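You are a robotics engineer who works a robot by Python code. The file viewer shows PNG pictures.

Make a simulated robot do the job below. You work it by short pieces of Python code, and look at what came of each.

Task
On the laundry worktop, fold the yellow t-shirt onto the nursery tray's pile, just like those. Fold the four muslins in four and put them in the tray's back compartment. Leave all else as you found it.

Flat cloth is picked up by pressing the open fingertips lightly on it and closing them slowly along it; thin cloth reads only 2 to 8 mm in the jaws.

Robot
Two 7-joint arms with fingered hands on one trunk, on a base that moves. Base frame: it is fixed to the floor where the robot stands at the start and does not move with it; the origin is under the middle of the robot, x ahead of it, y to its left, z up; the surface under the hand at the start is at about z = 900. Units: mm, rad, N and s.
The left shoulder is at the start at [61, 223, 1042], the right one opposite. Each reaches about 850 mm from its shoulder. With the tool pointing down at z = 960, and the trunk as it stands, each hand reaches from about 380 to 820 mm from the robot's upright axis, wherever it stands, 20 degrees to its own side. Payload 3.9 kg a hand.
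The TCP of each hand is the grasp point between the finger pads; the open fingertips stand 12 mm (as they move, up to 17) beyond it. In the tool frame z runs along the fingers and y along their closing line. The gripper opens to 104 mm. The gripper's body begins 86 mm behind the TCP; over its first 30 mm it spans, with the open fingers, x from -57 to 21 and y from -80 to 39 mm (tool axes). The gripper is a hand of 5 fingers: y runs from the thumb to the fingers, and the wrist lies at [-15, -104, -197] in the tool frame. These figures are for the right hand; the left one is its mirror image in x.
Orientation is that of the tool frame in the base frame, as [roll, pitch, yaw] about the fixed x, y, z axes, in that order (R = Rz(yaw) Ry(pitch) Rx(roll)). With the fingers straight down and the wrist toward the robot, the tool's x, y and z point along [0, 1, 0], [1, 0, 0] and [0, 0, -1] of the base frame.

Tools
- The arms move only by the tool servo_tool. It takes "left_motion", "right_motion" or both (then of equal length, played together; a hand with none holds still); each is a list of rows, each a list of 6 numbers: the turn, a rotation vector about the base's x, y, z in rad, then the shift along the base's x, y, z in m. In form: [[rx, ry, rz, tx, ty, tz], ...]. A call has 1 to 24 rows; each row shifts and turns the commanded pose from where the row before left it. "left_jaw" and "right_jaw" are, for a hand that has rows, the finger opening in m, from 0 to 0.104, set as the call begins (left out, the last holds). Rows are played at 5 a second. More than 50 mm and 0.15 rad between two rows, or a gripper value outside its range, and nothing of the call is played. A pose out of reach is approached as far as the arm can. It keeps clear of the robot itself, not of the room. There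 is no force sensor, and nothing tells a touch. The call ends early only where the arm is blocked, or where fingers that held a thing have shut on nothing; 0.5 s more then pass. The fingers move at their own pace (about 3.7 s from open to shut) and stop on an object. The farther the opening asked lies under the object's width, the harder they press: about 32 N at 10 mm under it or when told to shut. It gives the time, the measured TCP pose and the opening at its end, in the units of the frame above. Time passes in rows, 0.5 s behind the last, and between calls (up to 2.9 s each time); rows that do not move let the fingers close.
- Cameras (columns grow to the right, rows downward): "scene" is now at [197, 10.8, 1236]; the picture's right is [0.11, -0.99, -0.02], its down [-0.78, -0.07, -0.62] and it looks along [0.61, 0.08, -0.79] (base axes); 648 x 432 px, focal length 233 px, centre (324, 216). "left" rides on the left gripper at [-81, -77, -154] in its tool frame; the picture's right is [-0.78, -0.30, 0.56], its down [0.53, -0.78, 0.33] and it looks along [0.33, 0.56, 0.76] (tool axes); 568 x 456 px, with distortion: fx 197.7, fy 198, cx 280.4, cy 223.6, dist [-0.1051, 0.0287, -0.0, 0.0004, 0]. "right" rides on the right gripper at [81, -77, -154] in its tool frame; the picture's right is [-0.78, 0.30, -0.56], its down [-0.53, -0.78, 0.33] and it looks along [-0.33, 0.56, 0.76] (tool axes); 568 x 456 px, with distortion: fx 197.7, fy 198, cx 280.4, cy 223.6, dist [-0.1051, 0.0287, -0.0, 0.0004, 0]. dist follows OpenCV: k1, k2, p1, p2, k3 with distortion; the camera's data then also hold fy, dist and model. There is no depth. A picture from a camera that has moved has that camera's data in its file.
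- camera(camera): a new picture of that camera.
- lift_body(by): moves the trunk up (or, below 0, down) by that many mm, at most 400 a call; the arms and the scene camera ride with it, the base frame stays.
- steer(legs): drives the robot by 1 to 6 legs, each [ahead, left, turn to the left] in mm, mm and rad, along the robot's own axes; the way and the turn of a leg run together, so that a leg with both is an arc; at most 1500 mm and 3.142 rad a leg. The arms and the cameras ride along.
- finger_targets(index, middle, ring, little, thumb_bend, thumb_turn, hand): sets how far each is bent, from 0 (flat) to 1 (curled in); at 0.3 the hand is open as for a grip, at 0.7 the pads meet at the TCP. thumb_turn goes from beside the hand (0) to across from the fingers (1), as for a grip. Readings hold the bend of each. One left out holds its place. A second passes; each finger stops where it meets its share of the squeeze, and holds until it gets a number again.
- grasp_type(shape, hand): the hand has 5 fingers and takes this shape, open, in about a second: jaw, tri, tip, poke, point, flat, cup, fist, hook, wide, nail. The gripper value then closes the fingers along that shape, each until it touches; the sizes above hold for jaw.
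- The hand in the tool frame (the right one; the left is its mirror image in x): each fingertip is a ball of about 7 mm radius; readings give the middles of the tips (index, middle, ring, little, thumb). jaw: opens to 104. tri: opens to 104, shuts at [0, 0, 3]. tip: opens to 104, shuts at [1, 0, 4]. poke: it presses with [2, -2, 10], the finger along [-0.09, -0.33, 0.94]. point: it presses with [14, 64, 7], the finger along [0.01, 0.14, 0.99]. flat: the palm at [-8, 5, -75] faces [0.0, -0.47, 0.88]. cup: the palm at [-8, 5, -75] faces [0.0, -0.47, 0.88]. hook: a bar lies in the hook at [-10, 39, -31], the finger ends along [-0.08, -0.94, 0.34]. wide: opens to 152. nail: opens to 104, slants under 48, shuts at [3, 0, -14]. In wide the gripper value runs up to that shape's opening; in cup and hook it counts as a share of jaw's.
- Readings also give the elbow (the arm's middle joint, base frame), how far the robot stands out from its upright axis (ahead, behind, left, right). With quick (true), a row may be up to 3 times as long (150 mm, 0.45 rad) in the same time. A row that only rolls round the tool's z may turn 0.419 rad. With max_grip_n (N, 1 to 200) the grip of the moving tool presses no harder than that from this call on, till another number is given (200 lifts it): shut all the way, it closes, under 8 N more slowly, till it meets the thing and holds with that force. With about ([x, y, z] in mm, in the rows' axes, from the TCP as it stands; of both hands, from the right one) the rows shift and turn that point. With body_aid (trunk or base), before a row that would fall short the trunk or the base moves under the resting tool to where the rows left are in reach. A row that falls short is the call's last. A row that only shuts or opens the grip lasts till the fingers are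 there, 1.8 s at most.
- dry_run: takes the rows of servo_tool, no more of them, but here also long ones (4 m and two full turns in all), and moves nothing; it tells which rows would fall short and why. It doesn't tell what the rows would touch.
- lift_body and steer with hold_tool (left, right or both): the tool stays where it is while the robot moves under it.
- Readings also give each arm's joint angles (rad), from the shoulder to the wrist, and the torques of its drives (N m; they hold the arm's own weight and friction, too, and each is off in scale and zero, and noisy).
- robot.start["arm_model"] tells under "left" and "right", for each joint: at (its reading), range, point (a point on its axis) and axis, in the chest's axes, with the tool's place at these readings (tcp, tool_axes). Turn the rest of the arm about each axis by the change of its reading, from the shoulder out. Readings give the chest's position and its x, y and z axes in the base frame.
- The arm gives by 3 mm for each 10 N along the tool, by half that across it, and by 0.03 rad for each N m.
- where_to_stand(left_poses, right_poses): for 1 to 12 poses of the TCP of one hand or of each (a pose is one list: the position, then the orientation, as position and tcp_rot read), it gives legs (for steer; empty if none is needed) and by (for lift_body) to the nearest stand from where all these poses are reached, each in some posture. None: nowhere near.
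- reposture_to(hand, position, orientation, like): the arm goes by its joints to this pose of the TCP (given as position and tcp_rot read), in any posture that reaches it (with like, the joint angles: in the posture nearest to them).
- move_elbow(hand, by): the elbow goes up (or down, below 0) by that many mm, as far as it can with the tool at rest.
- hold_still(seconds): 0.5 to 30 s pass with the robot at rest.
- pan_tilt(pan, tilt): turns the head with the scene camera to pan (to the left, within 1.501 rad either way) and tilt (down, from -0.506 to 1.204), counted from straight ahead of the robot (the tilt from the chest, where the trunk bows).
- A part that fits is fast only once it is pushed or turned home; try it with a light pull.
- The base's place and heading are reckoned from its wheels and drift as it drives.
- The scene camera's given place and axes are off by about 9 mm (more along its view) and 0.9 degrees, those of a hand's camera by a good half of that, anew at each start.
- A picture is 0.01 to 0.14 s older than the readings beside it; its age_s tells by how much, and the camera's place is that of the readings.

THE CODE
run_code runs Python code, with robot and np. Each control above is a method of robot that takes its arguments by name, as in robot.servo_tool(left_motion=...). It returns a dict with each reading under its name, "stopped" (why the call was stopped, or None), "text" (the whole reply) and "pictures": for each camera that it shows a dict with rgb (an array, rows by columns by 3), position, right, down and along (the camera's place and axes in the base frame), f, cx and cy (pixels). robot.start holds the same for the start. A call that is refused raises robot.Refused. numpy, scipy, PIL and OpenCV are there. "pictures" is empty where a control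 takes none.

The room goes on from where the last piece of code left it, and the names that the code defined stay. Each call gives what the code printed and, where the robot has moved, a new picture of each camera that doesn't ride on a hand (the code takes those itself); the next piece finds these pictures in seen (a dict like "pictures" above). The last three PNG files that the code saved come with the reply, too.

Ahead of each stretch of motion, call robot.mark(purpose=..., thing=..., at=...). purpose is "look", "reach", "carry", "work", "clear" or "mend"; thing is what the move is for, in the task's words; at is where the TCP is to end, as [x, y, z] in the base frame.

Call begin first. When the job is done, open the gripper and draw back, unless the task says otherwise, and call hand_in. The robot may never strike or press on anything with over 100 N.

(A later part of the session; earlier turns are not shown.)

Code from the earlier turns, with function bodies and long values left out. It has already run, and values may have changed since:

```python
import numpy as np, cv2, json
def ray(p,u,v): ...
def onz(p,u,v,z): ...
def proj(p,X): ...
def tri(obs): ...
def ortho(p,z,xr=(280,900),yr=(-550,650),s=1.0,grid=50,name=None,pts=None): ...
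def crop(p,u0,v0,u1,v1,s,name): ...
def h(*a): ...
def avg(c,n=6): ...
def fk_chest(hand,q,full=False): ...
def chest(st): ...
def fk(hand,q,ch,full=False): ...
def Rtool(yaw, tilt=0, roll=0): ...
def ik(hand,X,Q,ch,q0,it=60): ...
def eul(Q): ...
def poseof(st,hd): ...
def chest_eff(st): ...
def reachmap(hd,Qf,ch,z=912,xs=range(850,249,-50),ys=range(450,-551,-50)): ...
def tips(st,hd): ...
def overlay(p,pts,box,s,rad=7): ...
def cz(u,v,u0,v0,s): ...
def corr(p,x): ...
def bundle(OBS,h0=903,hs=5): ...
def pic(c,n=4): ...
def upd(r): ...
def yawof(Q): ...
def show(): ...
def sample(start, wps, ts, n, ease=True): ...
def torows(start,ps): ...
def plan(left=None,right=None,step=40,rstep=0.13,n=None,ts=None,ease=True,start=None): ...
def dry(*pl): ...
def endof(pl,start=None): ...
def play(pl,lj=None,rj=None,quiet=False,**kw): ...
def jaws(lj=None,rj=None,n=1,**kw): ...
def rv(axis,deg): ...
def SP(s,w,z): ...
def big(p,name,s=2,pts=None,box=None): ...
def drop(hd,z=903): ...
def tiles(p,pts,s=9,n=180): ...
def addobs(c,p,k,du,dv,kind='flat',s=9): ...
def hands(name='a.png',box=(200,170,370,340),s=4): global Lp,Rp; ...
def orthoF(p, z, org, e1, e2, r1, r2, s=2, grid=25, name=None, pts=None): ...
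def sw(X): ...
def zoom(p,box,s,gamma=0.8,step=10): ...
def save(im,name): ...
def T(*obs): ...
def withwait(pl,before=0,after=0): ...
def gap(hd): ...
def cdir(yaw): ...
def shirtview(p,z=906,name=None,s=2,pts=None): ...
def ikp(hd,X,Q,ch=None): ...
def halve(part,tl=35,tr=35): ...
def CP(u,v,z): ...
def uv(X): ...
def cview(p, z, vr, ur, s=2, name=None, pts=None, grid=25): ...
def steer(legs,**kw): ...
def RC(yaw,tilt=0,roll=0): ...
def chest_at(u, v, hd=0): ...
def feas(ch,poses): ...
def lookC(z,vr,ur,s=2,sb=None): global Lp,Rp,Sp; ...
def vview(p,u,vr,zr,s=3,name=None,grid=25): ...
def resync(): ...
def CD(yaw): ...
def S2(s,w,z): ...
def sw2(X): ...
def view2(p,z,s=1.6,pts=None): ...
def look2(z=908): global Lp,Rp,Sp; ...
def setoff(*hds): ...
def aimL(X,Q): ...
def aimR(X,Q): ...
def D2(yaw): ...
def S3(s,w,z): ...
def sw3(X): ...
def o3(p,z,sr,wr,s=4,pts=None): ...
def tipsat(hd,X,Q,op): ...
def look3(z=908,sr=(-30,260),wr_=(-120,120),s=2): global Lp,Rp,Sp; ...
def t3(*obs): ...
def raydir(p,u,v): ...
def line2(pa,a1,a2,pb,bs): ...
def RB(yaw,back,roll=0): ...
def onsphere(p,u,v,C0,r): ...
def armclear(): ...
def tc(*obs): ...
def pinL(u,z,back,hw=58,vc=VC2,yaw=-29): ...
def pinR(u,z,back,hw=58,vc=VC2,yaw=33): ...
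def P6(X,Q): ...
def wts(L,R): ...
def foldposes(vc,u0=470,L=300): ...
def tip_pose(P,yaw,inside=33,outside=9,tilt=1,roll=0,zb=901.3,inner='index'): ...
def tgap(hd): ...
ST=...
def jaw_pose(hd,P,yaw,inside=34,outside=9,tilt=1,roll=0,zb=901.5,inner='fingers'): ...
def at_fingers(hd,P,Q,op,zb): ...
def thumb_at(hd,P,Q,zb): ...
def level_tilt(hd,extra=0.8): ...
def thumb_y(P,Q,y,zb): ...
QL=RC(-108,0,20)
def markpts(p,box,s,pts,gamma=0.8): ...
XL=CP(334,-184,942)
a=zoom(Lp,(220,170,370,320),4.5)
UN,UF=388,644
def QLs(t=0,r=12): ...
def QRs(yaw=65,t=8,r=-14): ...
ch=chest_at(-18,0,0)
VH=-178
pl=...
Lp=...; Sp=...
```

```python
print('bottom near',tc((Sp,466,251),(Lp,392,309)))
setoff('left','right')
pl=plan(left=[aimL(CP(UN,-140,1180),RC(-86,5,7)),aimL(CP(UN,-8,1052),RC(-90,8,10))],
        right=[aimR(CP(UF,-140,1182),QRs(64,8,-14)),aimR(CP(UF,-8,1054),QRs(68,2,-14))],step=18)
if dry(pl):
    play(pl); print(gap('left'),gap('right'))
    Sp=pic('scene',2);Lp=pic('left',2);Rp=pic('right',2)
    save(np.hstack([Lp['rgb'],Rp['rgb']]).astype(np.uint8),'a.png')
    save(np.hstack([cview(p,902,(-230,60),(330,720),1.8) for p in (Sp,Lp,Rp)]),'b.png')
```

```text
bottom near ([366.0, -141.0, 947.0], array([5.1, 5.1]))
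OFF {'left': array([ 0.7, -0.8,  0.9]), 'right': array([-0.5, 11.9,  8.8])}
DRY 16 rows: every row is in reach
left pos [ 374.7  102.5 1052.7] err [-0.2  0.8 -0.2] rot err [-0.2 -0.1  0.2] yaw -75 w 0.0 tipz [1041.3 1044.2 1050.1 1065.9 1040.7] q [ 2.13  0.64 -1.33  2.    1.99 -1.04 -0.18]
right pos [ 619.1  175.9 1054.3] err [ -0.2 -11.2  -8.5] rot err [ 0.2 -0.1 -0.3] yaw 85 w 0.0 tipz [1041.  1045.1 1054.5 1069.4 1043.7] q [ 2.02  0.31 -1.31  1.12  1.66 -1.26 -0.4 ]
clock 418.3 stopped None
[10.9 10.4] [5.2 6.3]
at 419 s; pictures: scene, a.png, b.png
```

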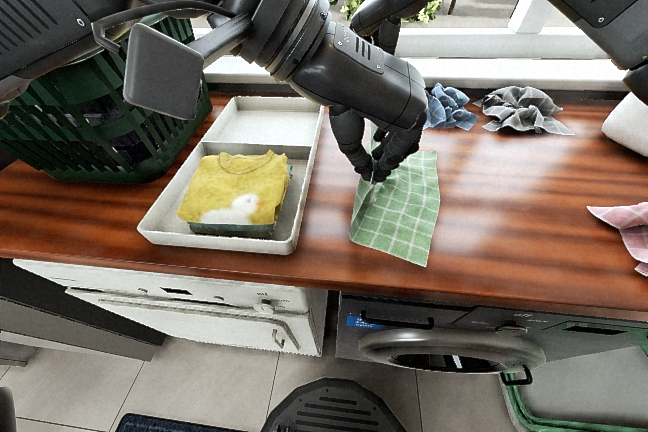

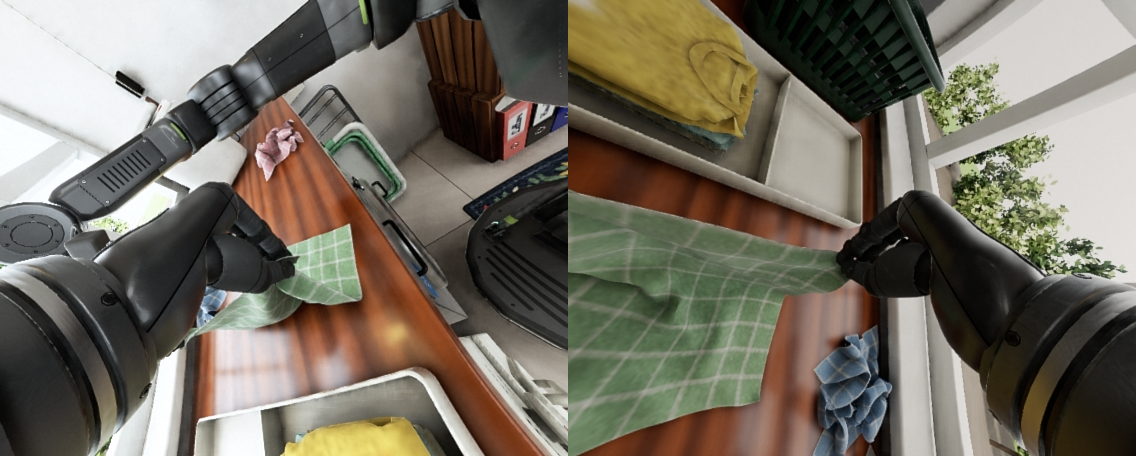

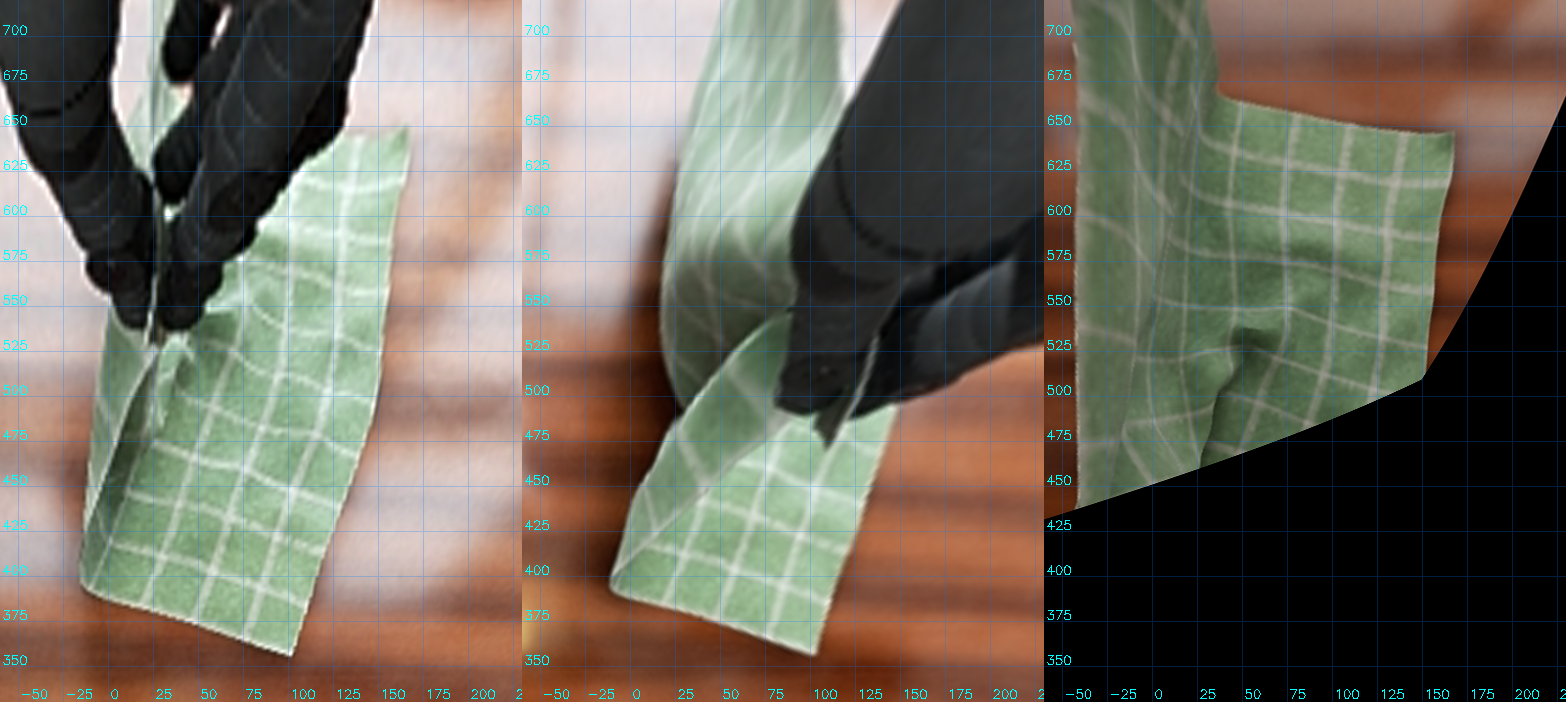

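```python
p1=plan(left=[aimL(CP(UN,36,1054),RC(-90,8,10))],right=[aimR(CP(UF+2,36,1052),QRs(68,2,-14))],step=14)
e1=endof(p1)
p2=plan(left=[aimL(CP(UN-3,-10,1020),RC(-92,0,10)),aimL(CP(UN-6,-45,980),RC(-94,-8,10))],right=[aimR(CP(UF,-25,1015),QRs(70,10,-12)),aimR(CP(UF-2,-70,975),QRs(72,18,-10))],step=18,start=e1)
if dry(p1,p2):
    play(p1,quiet=True); play(p2); print(gap('left'),gap('right'))
    Sp=pic('scene',2);Lp=pic('left',2);Rp=pic('right',2)
    save(np.hstack([Lp['rgb'],Rp['rgb']]).astype(np.uint8),'a.png')
    save(np.hstack([cview(p,902,(-200,90),(330,720),1.8) for p in (Sp,Lp,Rp)]),'b.png')
```

```text
DRY 13 rows: every row is in reach
left pos [378.6  65.9 980.2] err [-1.1  1.4 -0.7] rot err [-0.2 -0.1  0.1] yaw -76 w 0.0 tipz [968.1 971.2 978.1 993.  970.5] q [ 2.17  0.39 -1.5   1.95  1.86 -1.12 -0.08]
right pos [635.7 115.6 974.7] err [  0.7 -11.5  -9.1] rot err [ 0.1 -0.2 -0.3] yaw 91 w 0.0 tipz [963.  965.9 973.1 987.1 965. ] q [ 1.71  0.6  -1.16  1.34  1.83 -1.03 -0.68]
clock 422.9 stopped None
[10.9 10.4] [7.  6.6]
at 423 s; pictures: scene, a.png, b.png
```

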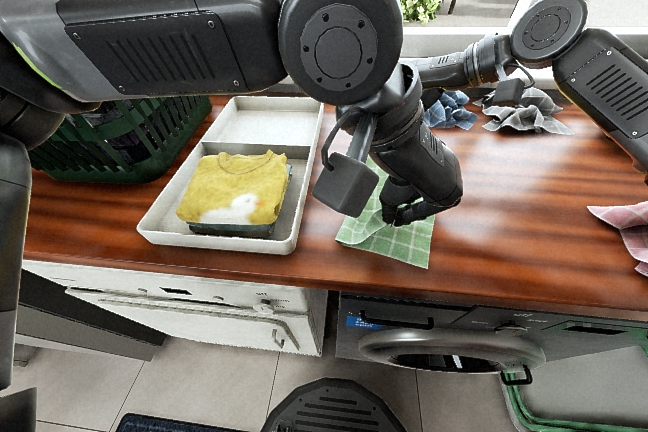

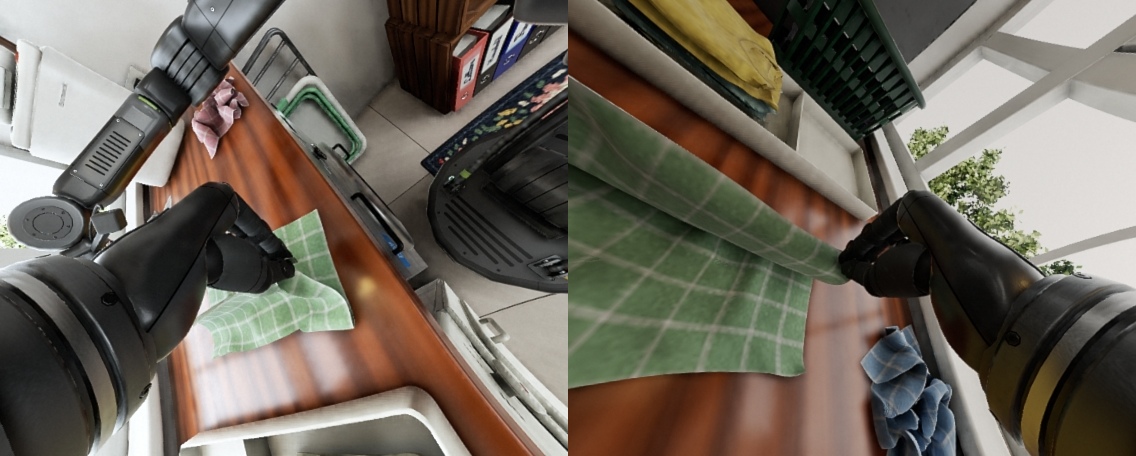

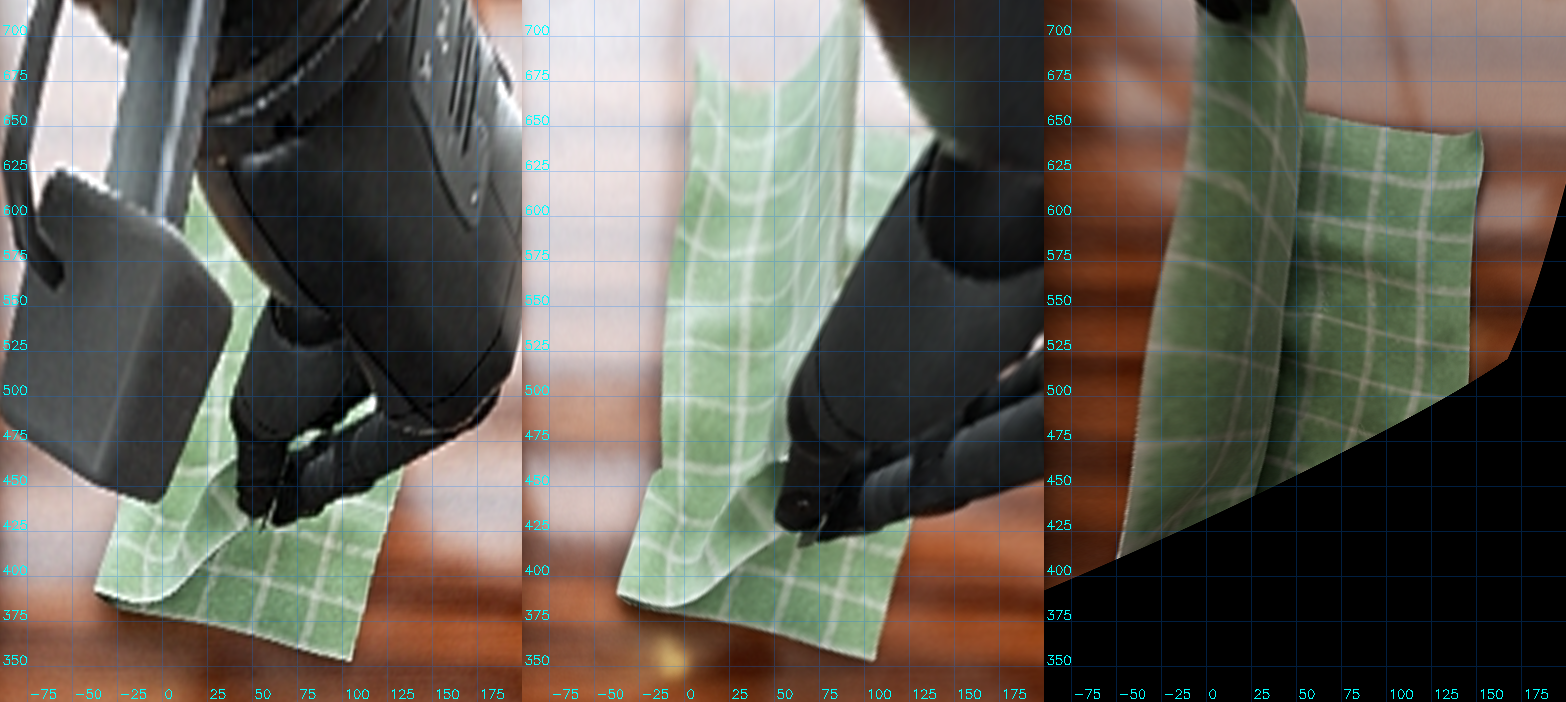

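```python
pl=plan(left=[aimL(CP(373,-76,945),RC(-98,-14,10)),aimL(CP(370,-88,922),RC(-100,-16,10))],right=[aimR(CP(638,-112,944),QRs(76,22,-8)),aimR(CP(635,-130,923),QRs(78,22,-6))],step=14)
if dry(pl):
    play(pl); print(gap('left'),gap('right'))
    Sp=pic('scene',2);Lp=pic('left',2);Rp=pic('right',2)
    save(np.hstack([Lp['rgb'],Rp['rgb']]).astype(np.uint8),'a.png')
    save(np.hstack([cview(p,903,(-200,90),(330,720),1.8) for p in (Sp,Lp,Rp)]),'b.png')
```

```text
DRY 7 rows: every row is in reach
left pos [379.9  21.1 922. ] err [-0.5  1.2 -0.9] rot err [-0.  -0.   0.1] yaw -81 w 0.0 tipz [909.7 912.8 919.8 934.3 913.6] q [ 2.14  0.17 -1.61  1.88  1.77 -1.11 -0.05]
right pos [645.8  55.5 923. ] err [  0.5 -12.1  -8.8] rot err [ 0.  -0.2 -0.3] yaw 97 w 0.0 tipz [912.1 913.7 919.4 932.4 913.2] q [ 1.53  0.68 -1.04  1.24  2.02 -1.14 -1.  ]
clock 424.8 stopped None
[10.9 10.4] [7.  6.6]
at 425 s; pictures: scene, a.png, b.png
```

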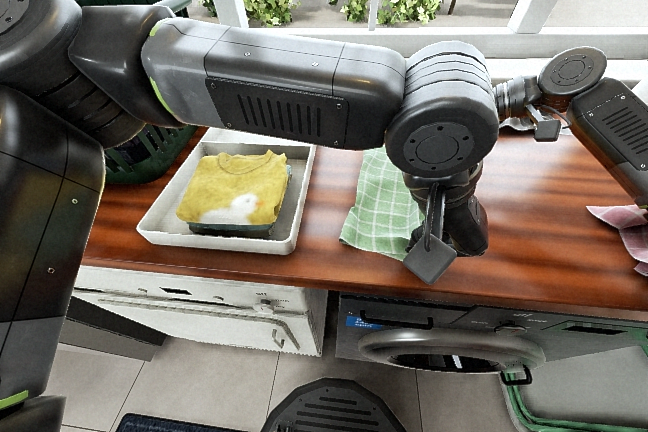

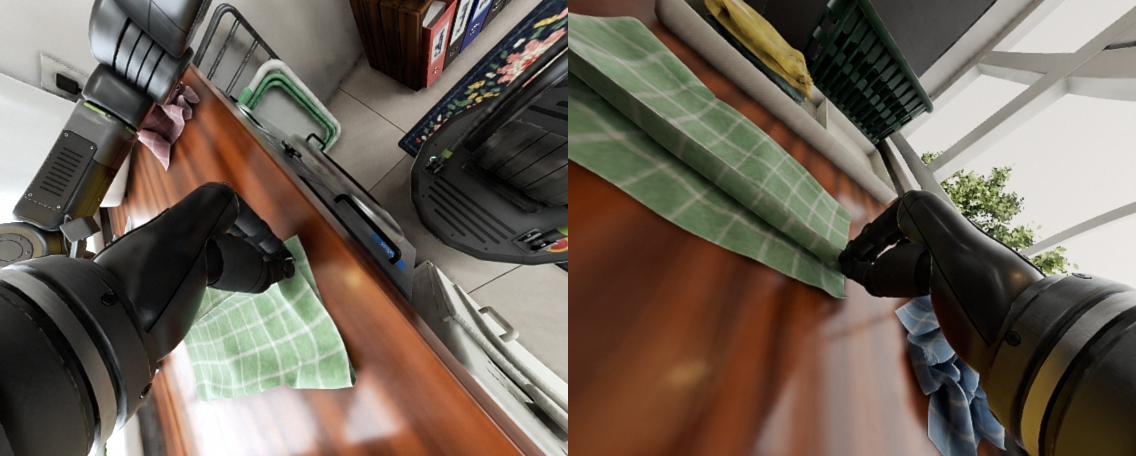

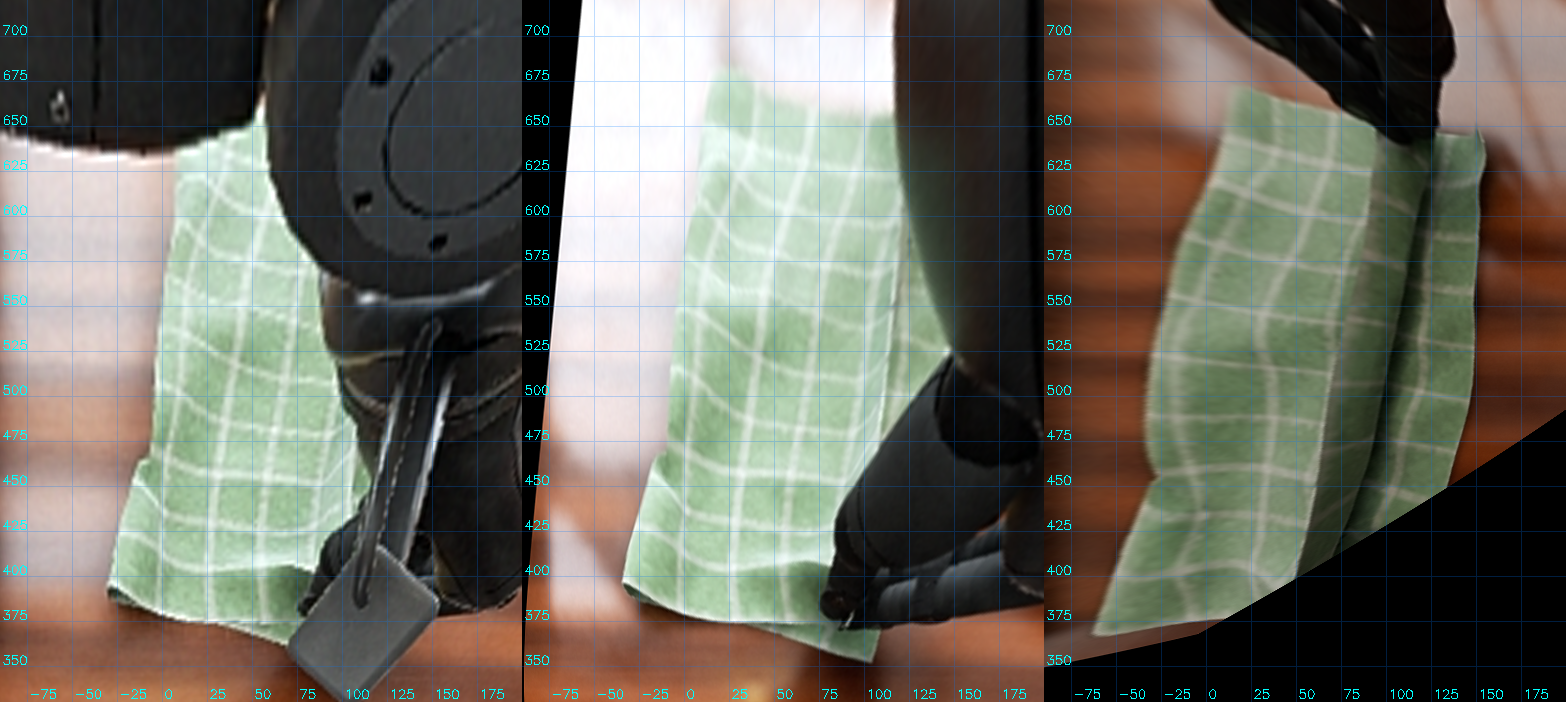

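```python
robot.mark(purpose="clear", thing="green muslin", at=list(CP(630,-150,975)))
p1=plan(left=[aimL(CP(367,-98,926),RC(-100,-16,10))],right=[aimR(CP(635,-141,927),QRs(78,22,-6))],n=4,ease=False)
e1=endof(p1)
p2=plan(left=[aimL(CP(364,-112,945),RC(-100,-14,10)),aimL(CP(380,-105,1000),RC(-90,-5,5)),aimL(CP(520,0,1020),RC(-55,0,-4)),aimL(CP(610,15,985),RC(-38,2,-8))],
        right=[aimR(CP(634,-156,945),QRs(76,20,-6)),aimR(CP(625,-165,985),QRs(62,12,-2)),aimR(CP(615,-165,990),RC(35,5,5)),aimR(CP(605,-160,985),RC(18,2,8))],step=34,start=e1)
if dry(p1,p2):
    play(withwait(p1,before=1,after=1),lj=26,rj=26,quiet=True)
    play(p2,lj=36,rj=36)
    Sp=pic('scene');Lp=pic('left');Rp=pic('right')
    save(np.hstack([Lp['rgb'],Rp['rgb']]).astype(np.uint8),'a.png')
    save(np.hstack([cview(p,904,(-200,90),(330,720),1.8) for p in (Sp,Lp,Rp)]),'b.png')
```

```text
DRY 18 rows: every row is in reach
left pos [580.5 187.3 985.2] err [-0.8  0.5 -0.7] rot err [-0.   0.2 -0.1] yaw -21 w 35.2 tipz [975.8 973.3 974.7 984.6 974.9] q [ 2.08  0.43 -1.62  1.37  1.75 -1.01  0.34]
right pos [626.9  17.9 985.3] err [  1.9 -12.4  -8.5] rot err [-0.4 -0.2 -0.4] yaw 34 w 34.8 tipz [976.4 972.7 975.6 985.5 974. ] q [ 1.94  0.8  -1.39  1.62  1.44 -1.22  0.61]
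clock 430.3 stopped None
at 430 s; pictures: scene, a.png, b.png
```

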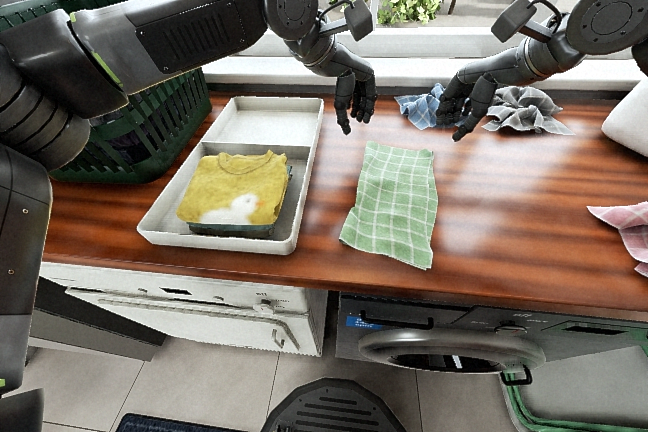

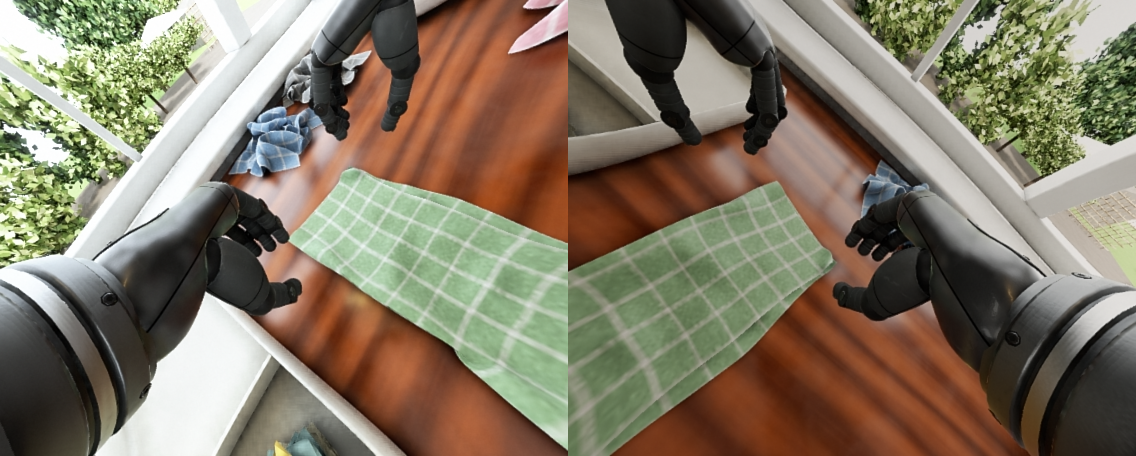

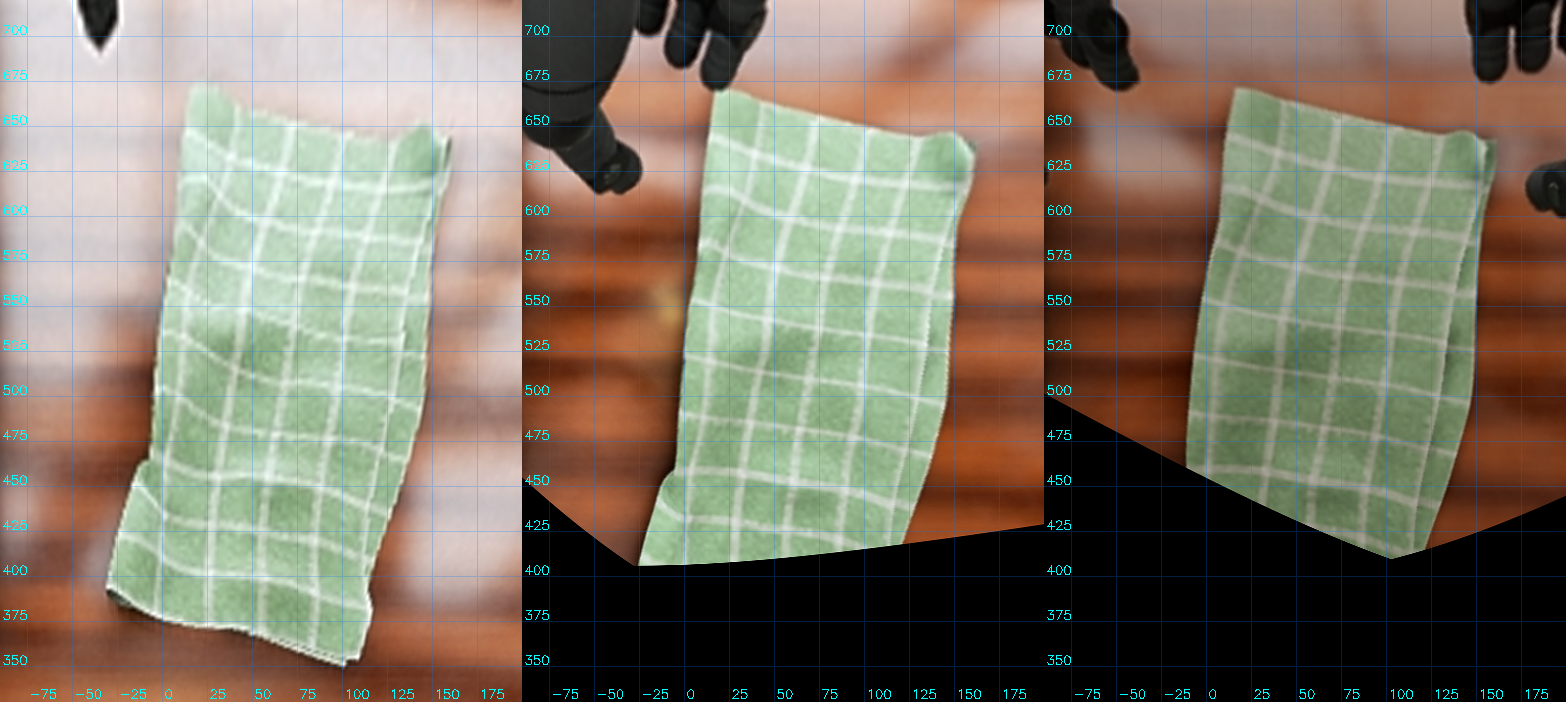

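```python
Sp=pic('scene',8);Lp=pic('left',8);Rp=pic('right',8)
save(np.hstack([zoom(Lp,(275,155,375,265),7,gamma=0.9),zoom(Rp,(185,170,285,280),7,gamma=0.9)]),'a.png')
save(zoom(Sp,(355,132,445,177),14,gamma=1.3),'b.png')
save(zoom(Sp,(330,225,445,280),12,gamma=1.2),'c.png')
```

```text
at 430 s; pictures: a.png, b.png, c.png
```

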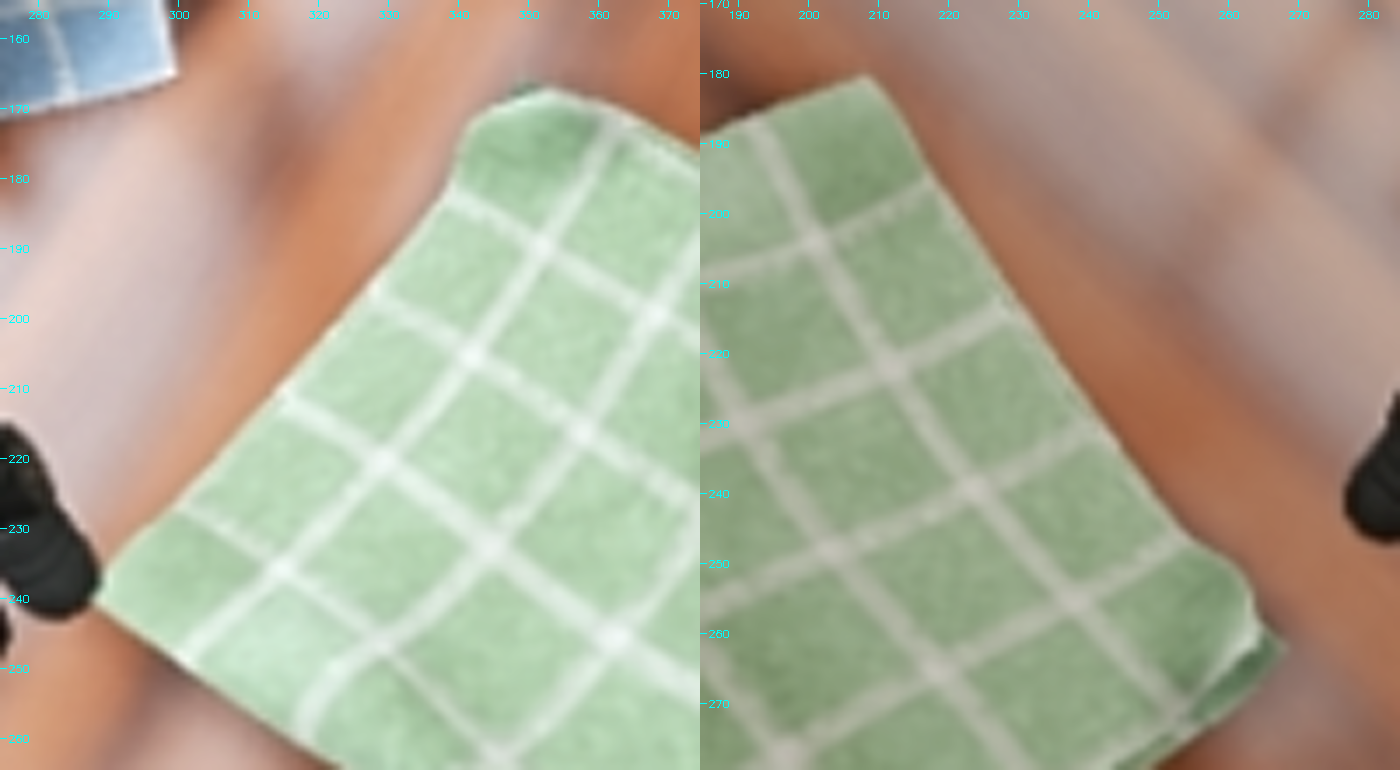

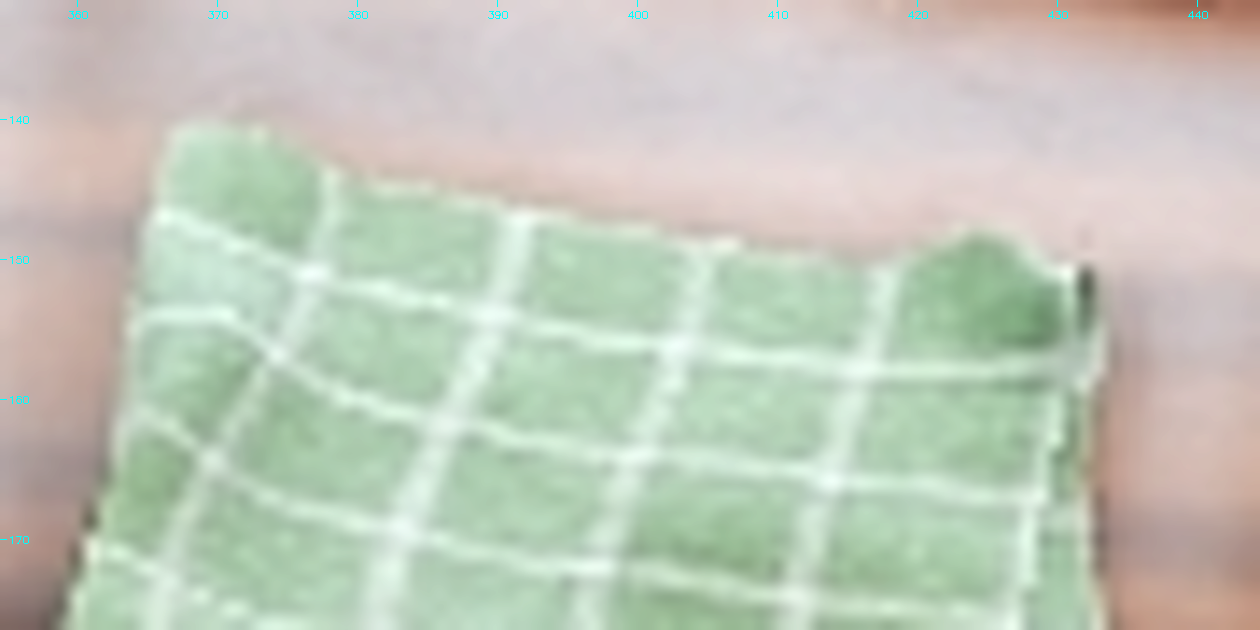

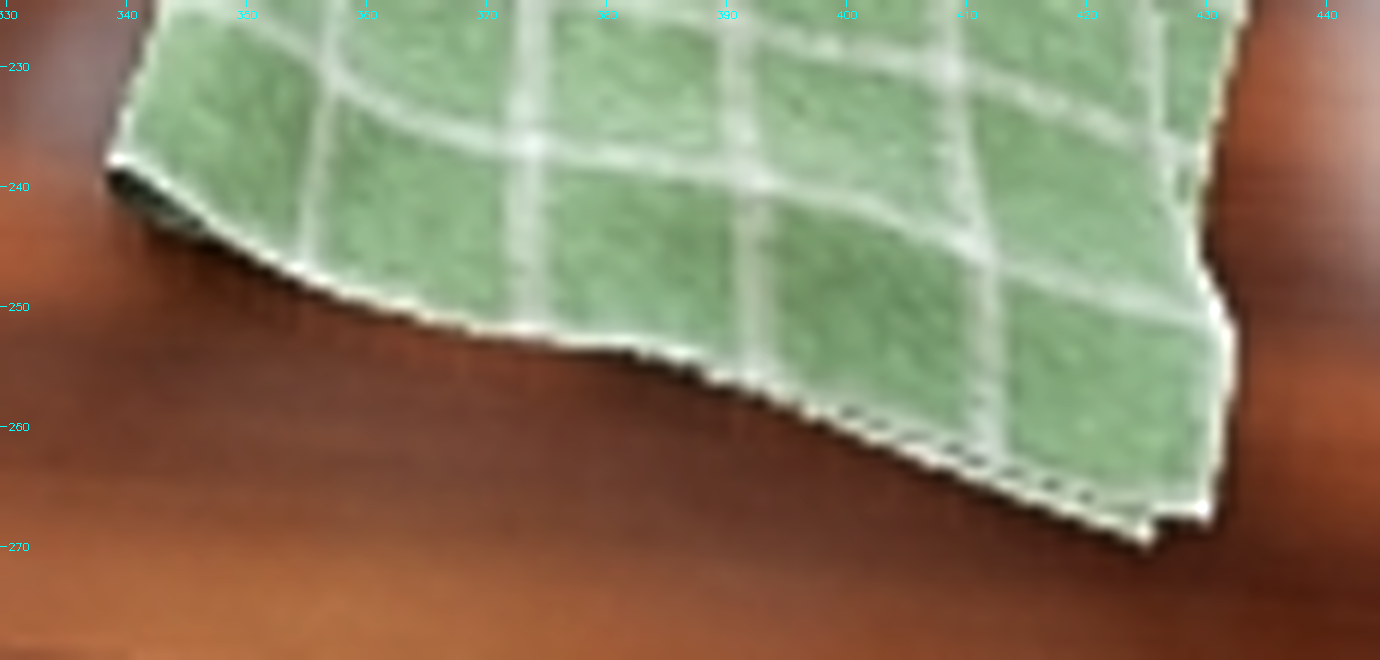

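```python
print('bottom R',tc((Rp,268,262.3),(Lp,350,166.5),(Sp,432,150.5)))
print('top R',tc((Rp,264,259),(Lp,352.5,167),(Sp,430.5,151)))
print('top R bump',tc((Rp,262,252),(Lp,342,172),(Sp,425,148)))
print('R line end',tc((Rp,253.5,246),(Lp,338.5,182),(Sp,418,150.5)))
print('R cross',tc((Rp,238,256),(Lp,352,190),(Sp,416.5,158)))
print('L fold',tc((Lp,289,239),(Rp,208.5,180.3),(Sp,368,140.5)))
print('L line end',tc((Lp,300,227),(Rp,217.5,195),(Sp,378,144)))
print('L cross',tc((Lp,315,235.5),(Rp,201,204.5),(Sp,377,151)))
print('mid line end',tc((Lp,315,211),(Rp,229,214),(Sp,391.5,146.5)))
```

```text
bottom R ([638.0, -159.0, 908.0], array([1.5, 1.4, 1.3]))
top R ([632.0, -153.0, 913.0], array([3.6, 2.8, 2. ]))
top R bump ([643.0, -144.0, 910.0], array([0.7, 0.7, 1.2]))
R line end ([645.0, -131.0, 902.0], array([0.8, 0.8, 0.8]))
R cross ([620.0, -124.0, 900.0], array([0.2, 0.2, 0.3]))
L fold ([668.0, -18.0, 908.0], array([1.2, 1.3, 0.6]))
L line end ([664.0, -42.0, 902.0], array([1. , 1. , 0.9]))
L cross ([636.0, -39.0, 902.0], array([0.7, 0.2, 0.9]))
mid line end ([656.0, -74.0, 902.0], array([1.1, 0.5, 1.5]))
at 430 s; pictures: none, as the robot has not moved
```

```python
save(cview(Sp,900,(-260,120),(270,420),4),'a.png')
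save(zoom(Sp,(330,255,480,320),10,gamma=0.9),'b.png')
for bu in (-100,-130,-160):
    c=chest_at(bu,-20,0)
    print(bu,feas(c,[('left',CP(316,12,908),RC(-28,24,-6)),('right',CP(316,-100,908),RC(28,24,6)),('left',CP(560,12,922),RC(-28,-12,-6)),('right',CP(560,-100,922),RC(28,-12,6)),('left',CP(445,12,914),RC(-28,10,-6)),('right',CP(445,-100,914),RC(28,10,6))]))
```

```text
-100  x   x  1.1 1.1 2.0 2.1
-130  x   x  0.9 0.9 1.9 1.9
-160 2.4 2.5 0.5 0.7 1.8 1.8
at 430 s; pictures: a.png, b.png
```

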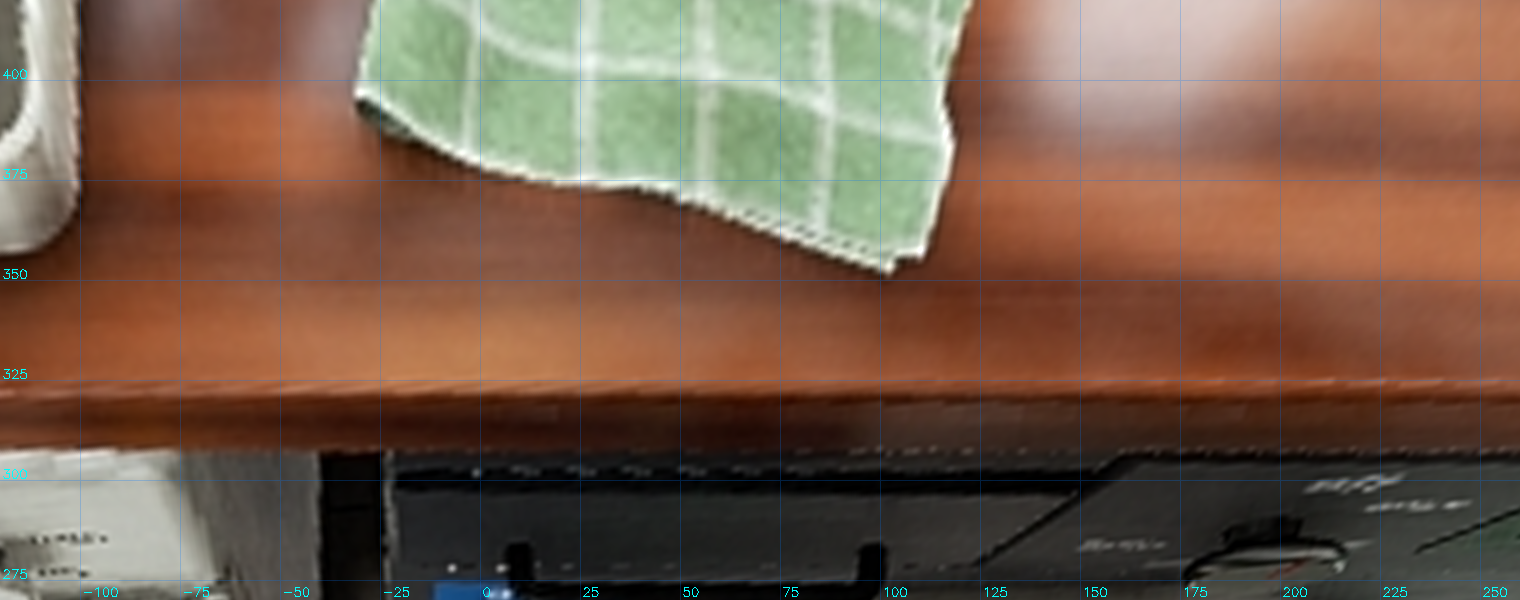

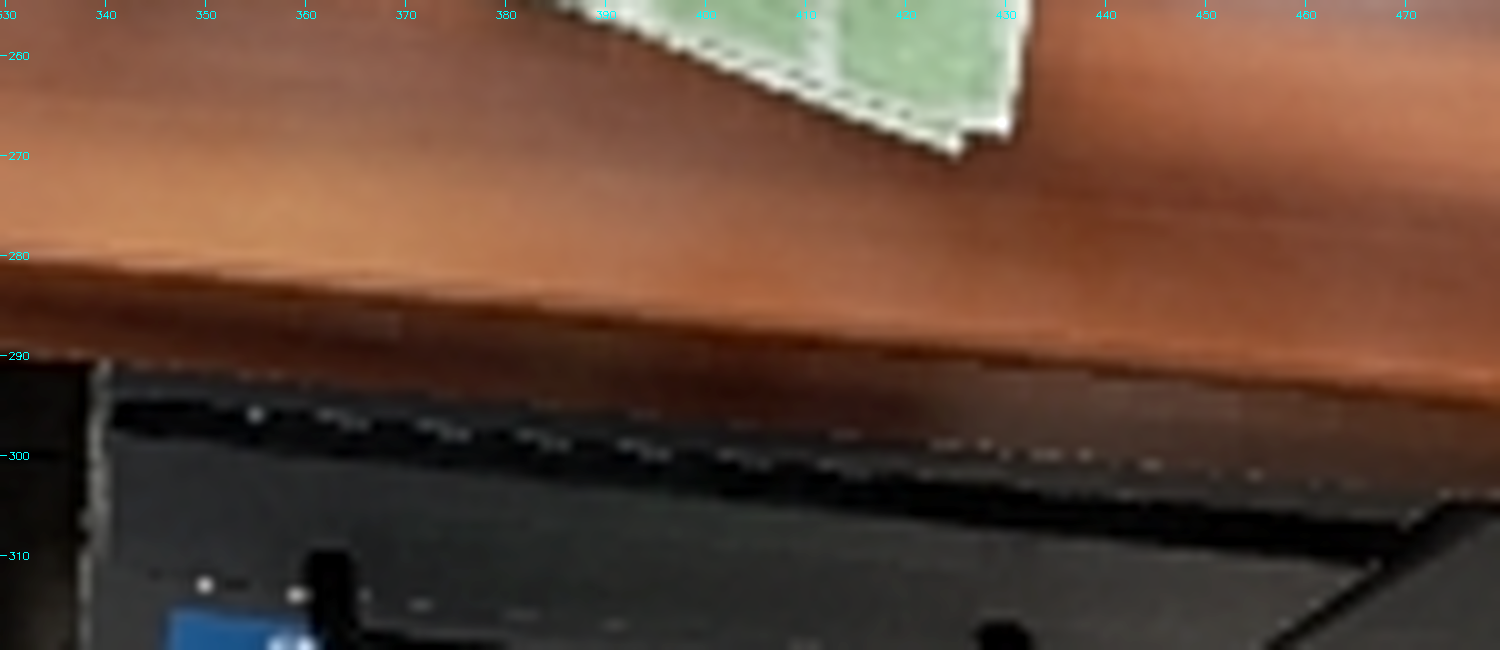

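```python
robot.mark(purpose="reach", thing="green muslin", at=list(CP(360,-100,912)))
steer([[-147,-35,0]])
setoff('left','right')
def byF(hd,F,Q,op):
    """TCP for the midpoint of index and middle tip centres at F=(u,v,z)"""
    return CP(*F)-Q@np.array([2.5 if hd=='left' else -2.5,7+op/2,3.8])
AIM={'left':aimL,'right':aimR}
def wF(hd,F,Q,op): return AIM[hd](byF(hd,F,Q,op),Q)
QL0=RC(-57,-3,-1); QR0=RC(27,-3,1)
pa=plan(left=[wF('left',(408,4,945),QL0,38),wF('left',(405.5,3.5,916),QL0,38)],right=[wF('right',(385,-89,945),QR0,38),wF('right',(382,-89,916),QR0,38)],step=22)
if dry(pa):
    play(pa,lj=38,rj=38)
    Sp=pic('scene');Lp=pic('left');Rp=pic('right')
    save(np.hstack([cview(p,902,(-150,90),(290,480),3) for p in (Lp,Rp)]),'b.png')
    print([uv(t) for t in tips(ST,'left')[:2]],[uv(t) for t in tips(ST,'right')[:2]])
```

```text
base [-19.3    -1.5     0.295] -> [-144.     -77.7      0.301] None
left pos [450.9 114.9 984.7] err [-4.5  0.7 -1.2] rot err [ 0.   0.1 -0. ] yaw -21 w 35.2 tipz [975.3 972.9 974.3 984.2 974.4] q [ 2.04  0.39 -1.62  1.28  1.77 -1.01  0.28]
right pos [498.4 -54.5 984.1] err [ -1.7 -12.5  -9.7] rot err [-0.3 -0.1 -0.3] yaw 34 w 34.8 tipz [975.2 971.5 974.4 984.2 972.8] q [ 1.92  0.76 -1.4   1.54  1.45 -1.2   0.56]
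clock 432.4 stopped None
OFF {'left': array([ 4.5, -0.7,  1.2]), 'right': array([ 1.7, 12.5,  9.7])}
DRY 10 rows: every row is in reach
left pos [366.8 134.  921.1] err [-4.4  1.3 -1.3] rot err [-0.1  0.1  0.1] yaw -40 w 37.6 tipz [909.4 908.4 912.6 923.5 913. ] q [ 1.96  0.58 -1.63  1.6   1.76 -1.03  0.01]
right pos [370.3   7.5 921. ] err [ -2.6 -12.1  -9.9] rot err [-0.2 -0.1 -0.2] yaw 43 w 36.8 tipz [908.6 908.  912.2 923.8 912. ] q [ 1.89  0.66 -1.49  1.91  1.3  -1.28  0.86]
clock 435.4 stopped None
[array([399.,  -0., 916.]), array([413.,   8., 915.])] [array([377., -80., 916.]), array([386., -97., 915.])]
at 435 s; pictures: scene, b.png
```

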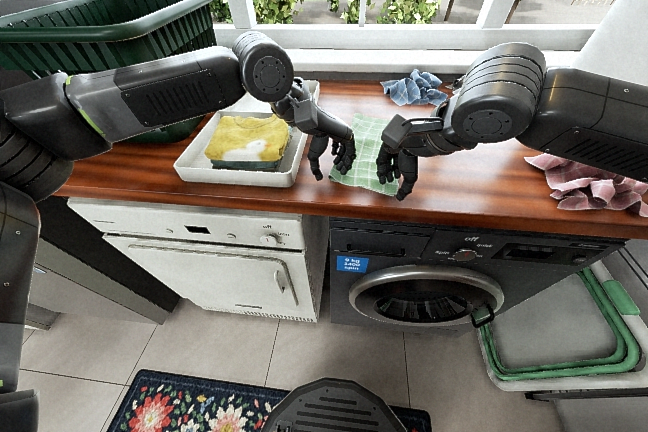

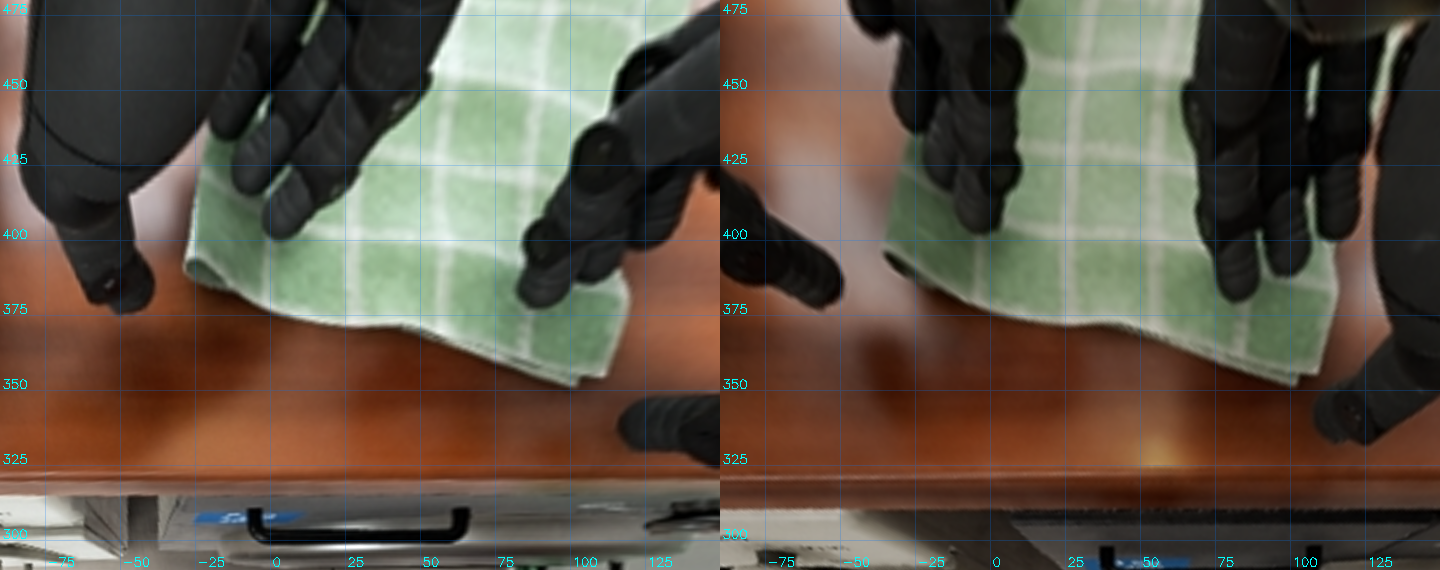

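```python
robot.mark(purpose="work", thing="green muslin", at=list(CP(310,-100,900)))
p1=plan(left=[wF('left',(405,3.5,907.9),QL0,38)],right=[wF('right',(382,-89,907.9),QR0,38)],n=2); e1=endof(p1)
wl=[((346,7,907.9),RC(-44,-3,-1)),((333,8,907.9),RC(-42,4,-1)),((326,8,908.1),RC(-42,22,0))]
wr=[((346,-88,907.9),RC(40,-3,1)),((333,-87.5,907.9),RC(42,4,1)),((326,-87.5,908.1),RC(42,22,0))]
p2=plan(left=[wF('left',F,Q,38) for F,Q in wl],right=[wF('right',F,Q,38) for F,Q in wr],step=10,rstep=0.09,start=e1)
if dry(p1,p2):
    play(p1); play(p2)
    Sp=pic('scene');Lp=pic('left');Rp=pic('right')
    save(np.hstack([zoom(Lp,(220,170,400,350),4),zoom(Rp,(170,170,350,350),4)]),'a.png')
    save(cview(Sp,902,(-180,130),(260,680),2),'b.png')
    print([uv(t) for t in tips(ST,'left')],[uv(t) for t in tips(ST,'right')])
```

```text
DRY 16 rows: every row is in reach
left pos [366.6 133.2 914.4] err [-4.1  0.6  0.1] rot err [-0.1 -0.   0.1] yaw -40 w 37.6 tipz [902.7 901.8 905.9 916.9 906.3] q [ 1.95  0.58 -1.63  1.61  1.75 -1.02  0.02]
right pos [370.6   7.2 914. ] err [ -2.3 -12.4  -8.8] rot err [-0.1 -0.2 -0.1] yaw 43 w 37.2 tipz [901.7 901.  905.3 916.8 905. ] q [ 1.88  0.66 -1.49  1.92  1.28 -1.27  0.86]
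clock 436.3 stopped None
left pos [285.8 109.3 903.3] err [-4.9  1.   0.2] rot err [-0.2  0.1  0.1] yaw -25 w 37.6 tipz [902.6 901.7 906.5 917.3 883.7] q [ 1.87  0.92 -1.7   2.3   0.77 -0.76  1.04]
right pos [321.4 -12.4 902.8] err [ -2.3 -13.1  -8.8] rot err [-0.3 -0.4 -0.3] yaw 58 w 37.2 tipz [901.  902.3 906.1 918.  882.6] q [ 1.64  0.99 -1.44  2.34  0.82 -0.86  0.89]
clock 439.6 stopped None
[array([320.,   3., 910.]), array([332.,  15., 909.]), array([341.,  27., 913.]), array([350.,  41., 924.]), array([287.,  40., 891.])] [array([319., -82., 908.]), array([332., -94., 909.]), array([ 342., -107.,  913.]), array([ 350., -120.,  925.]), array([ 287., -119.,  890.])]
at 440 s; pictures: scene, a.png, b.png
```

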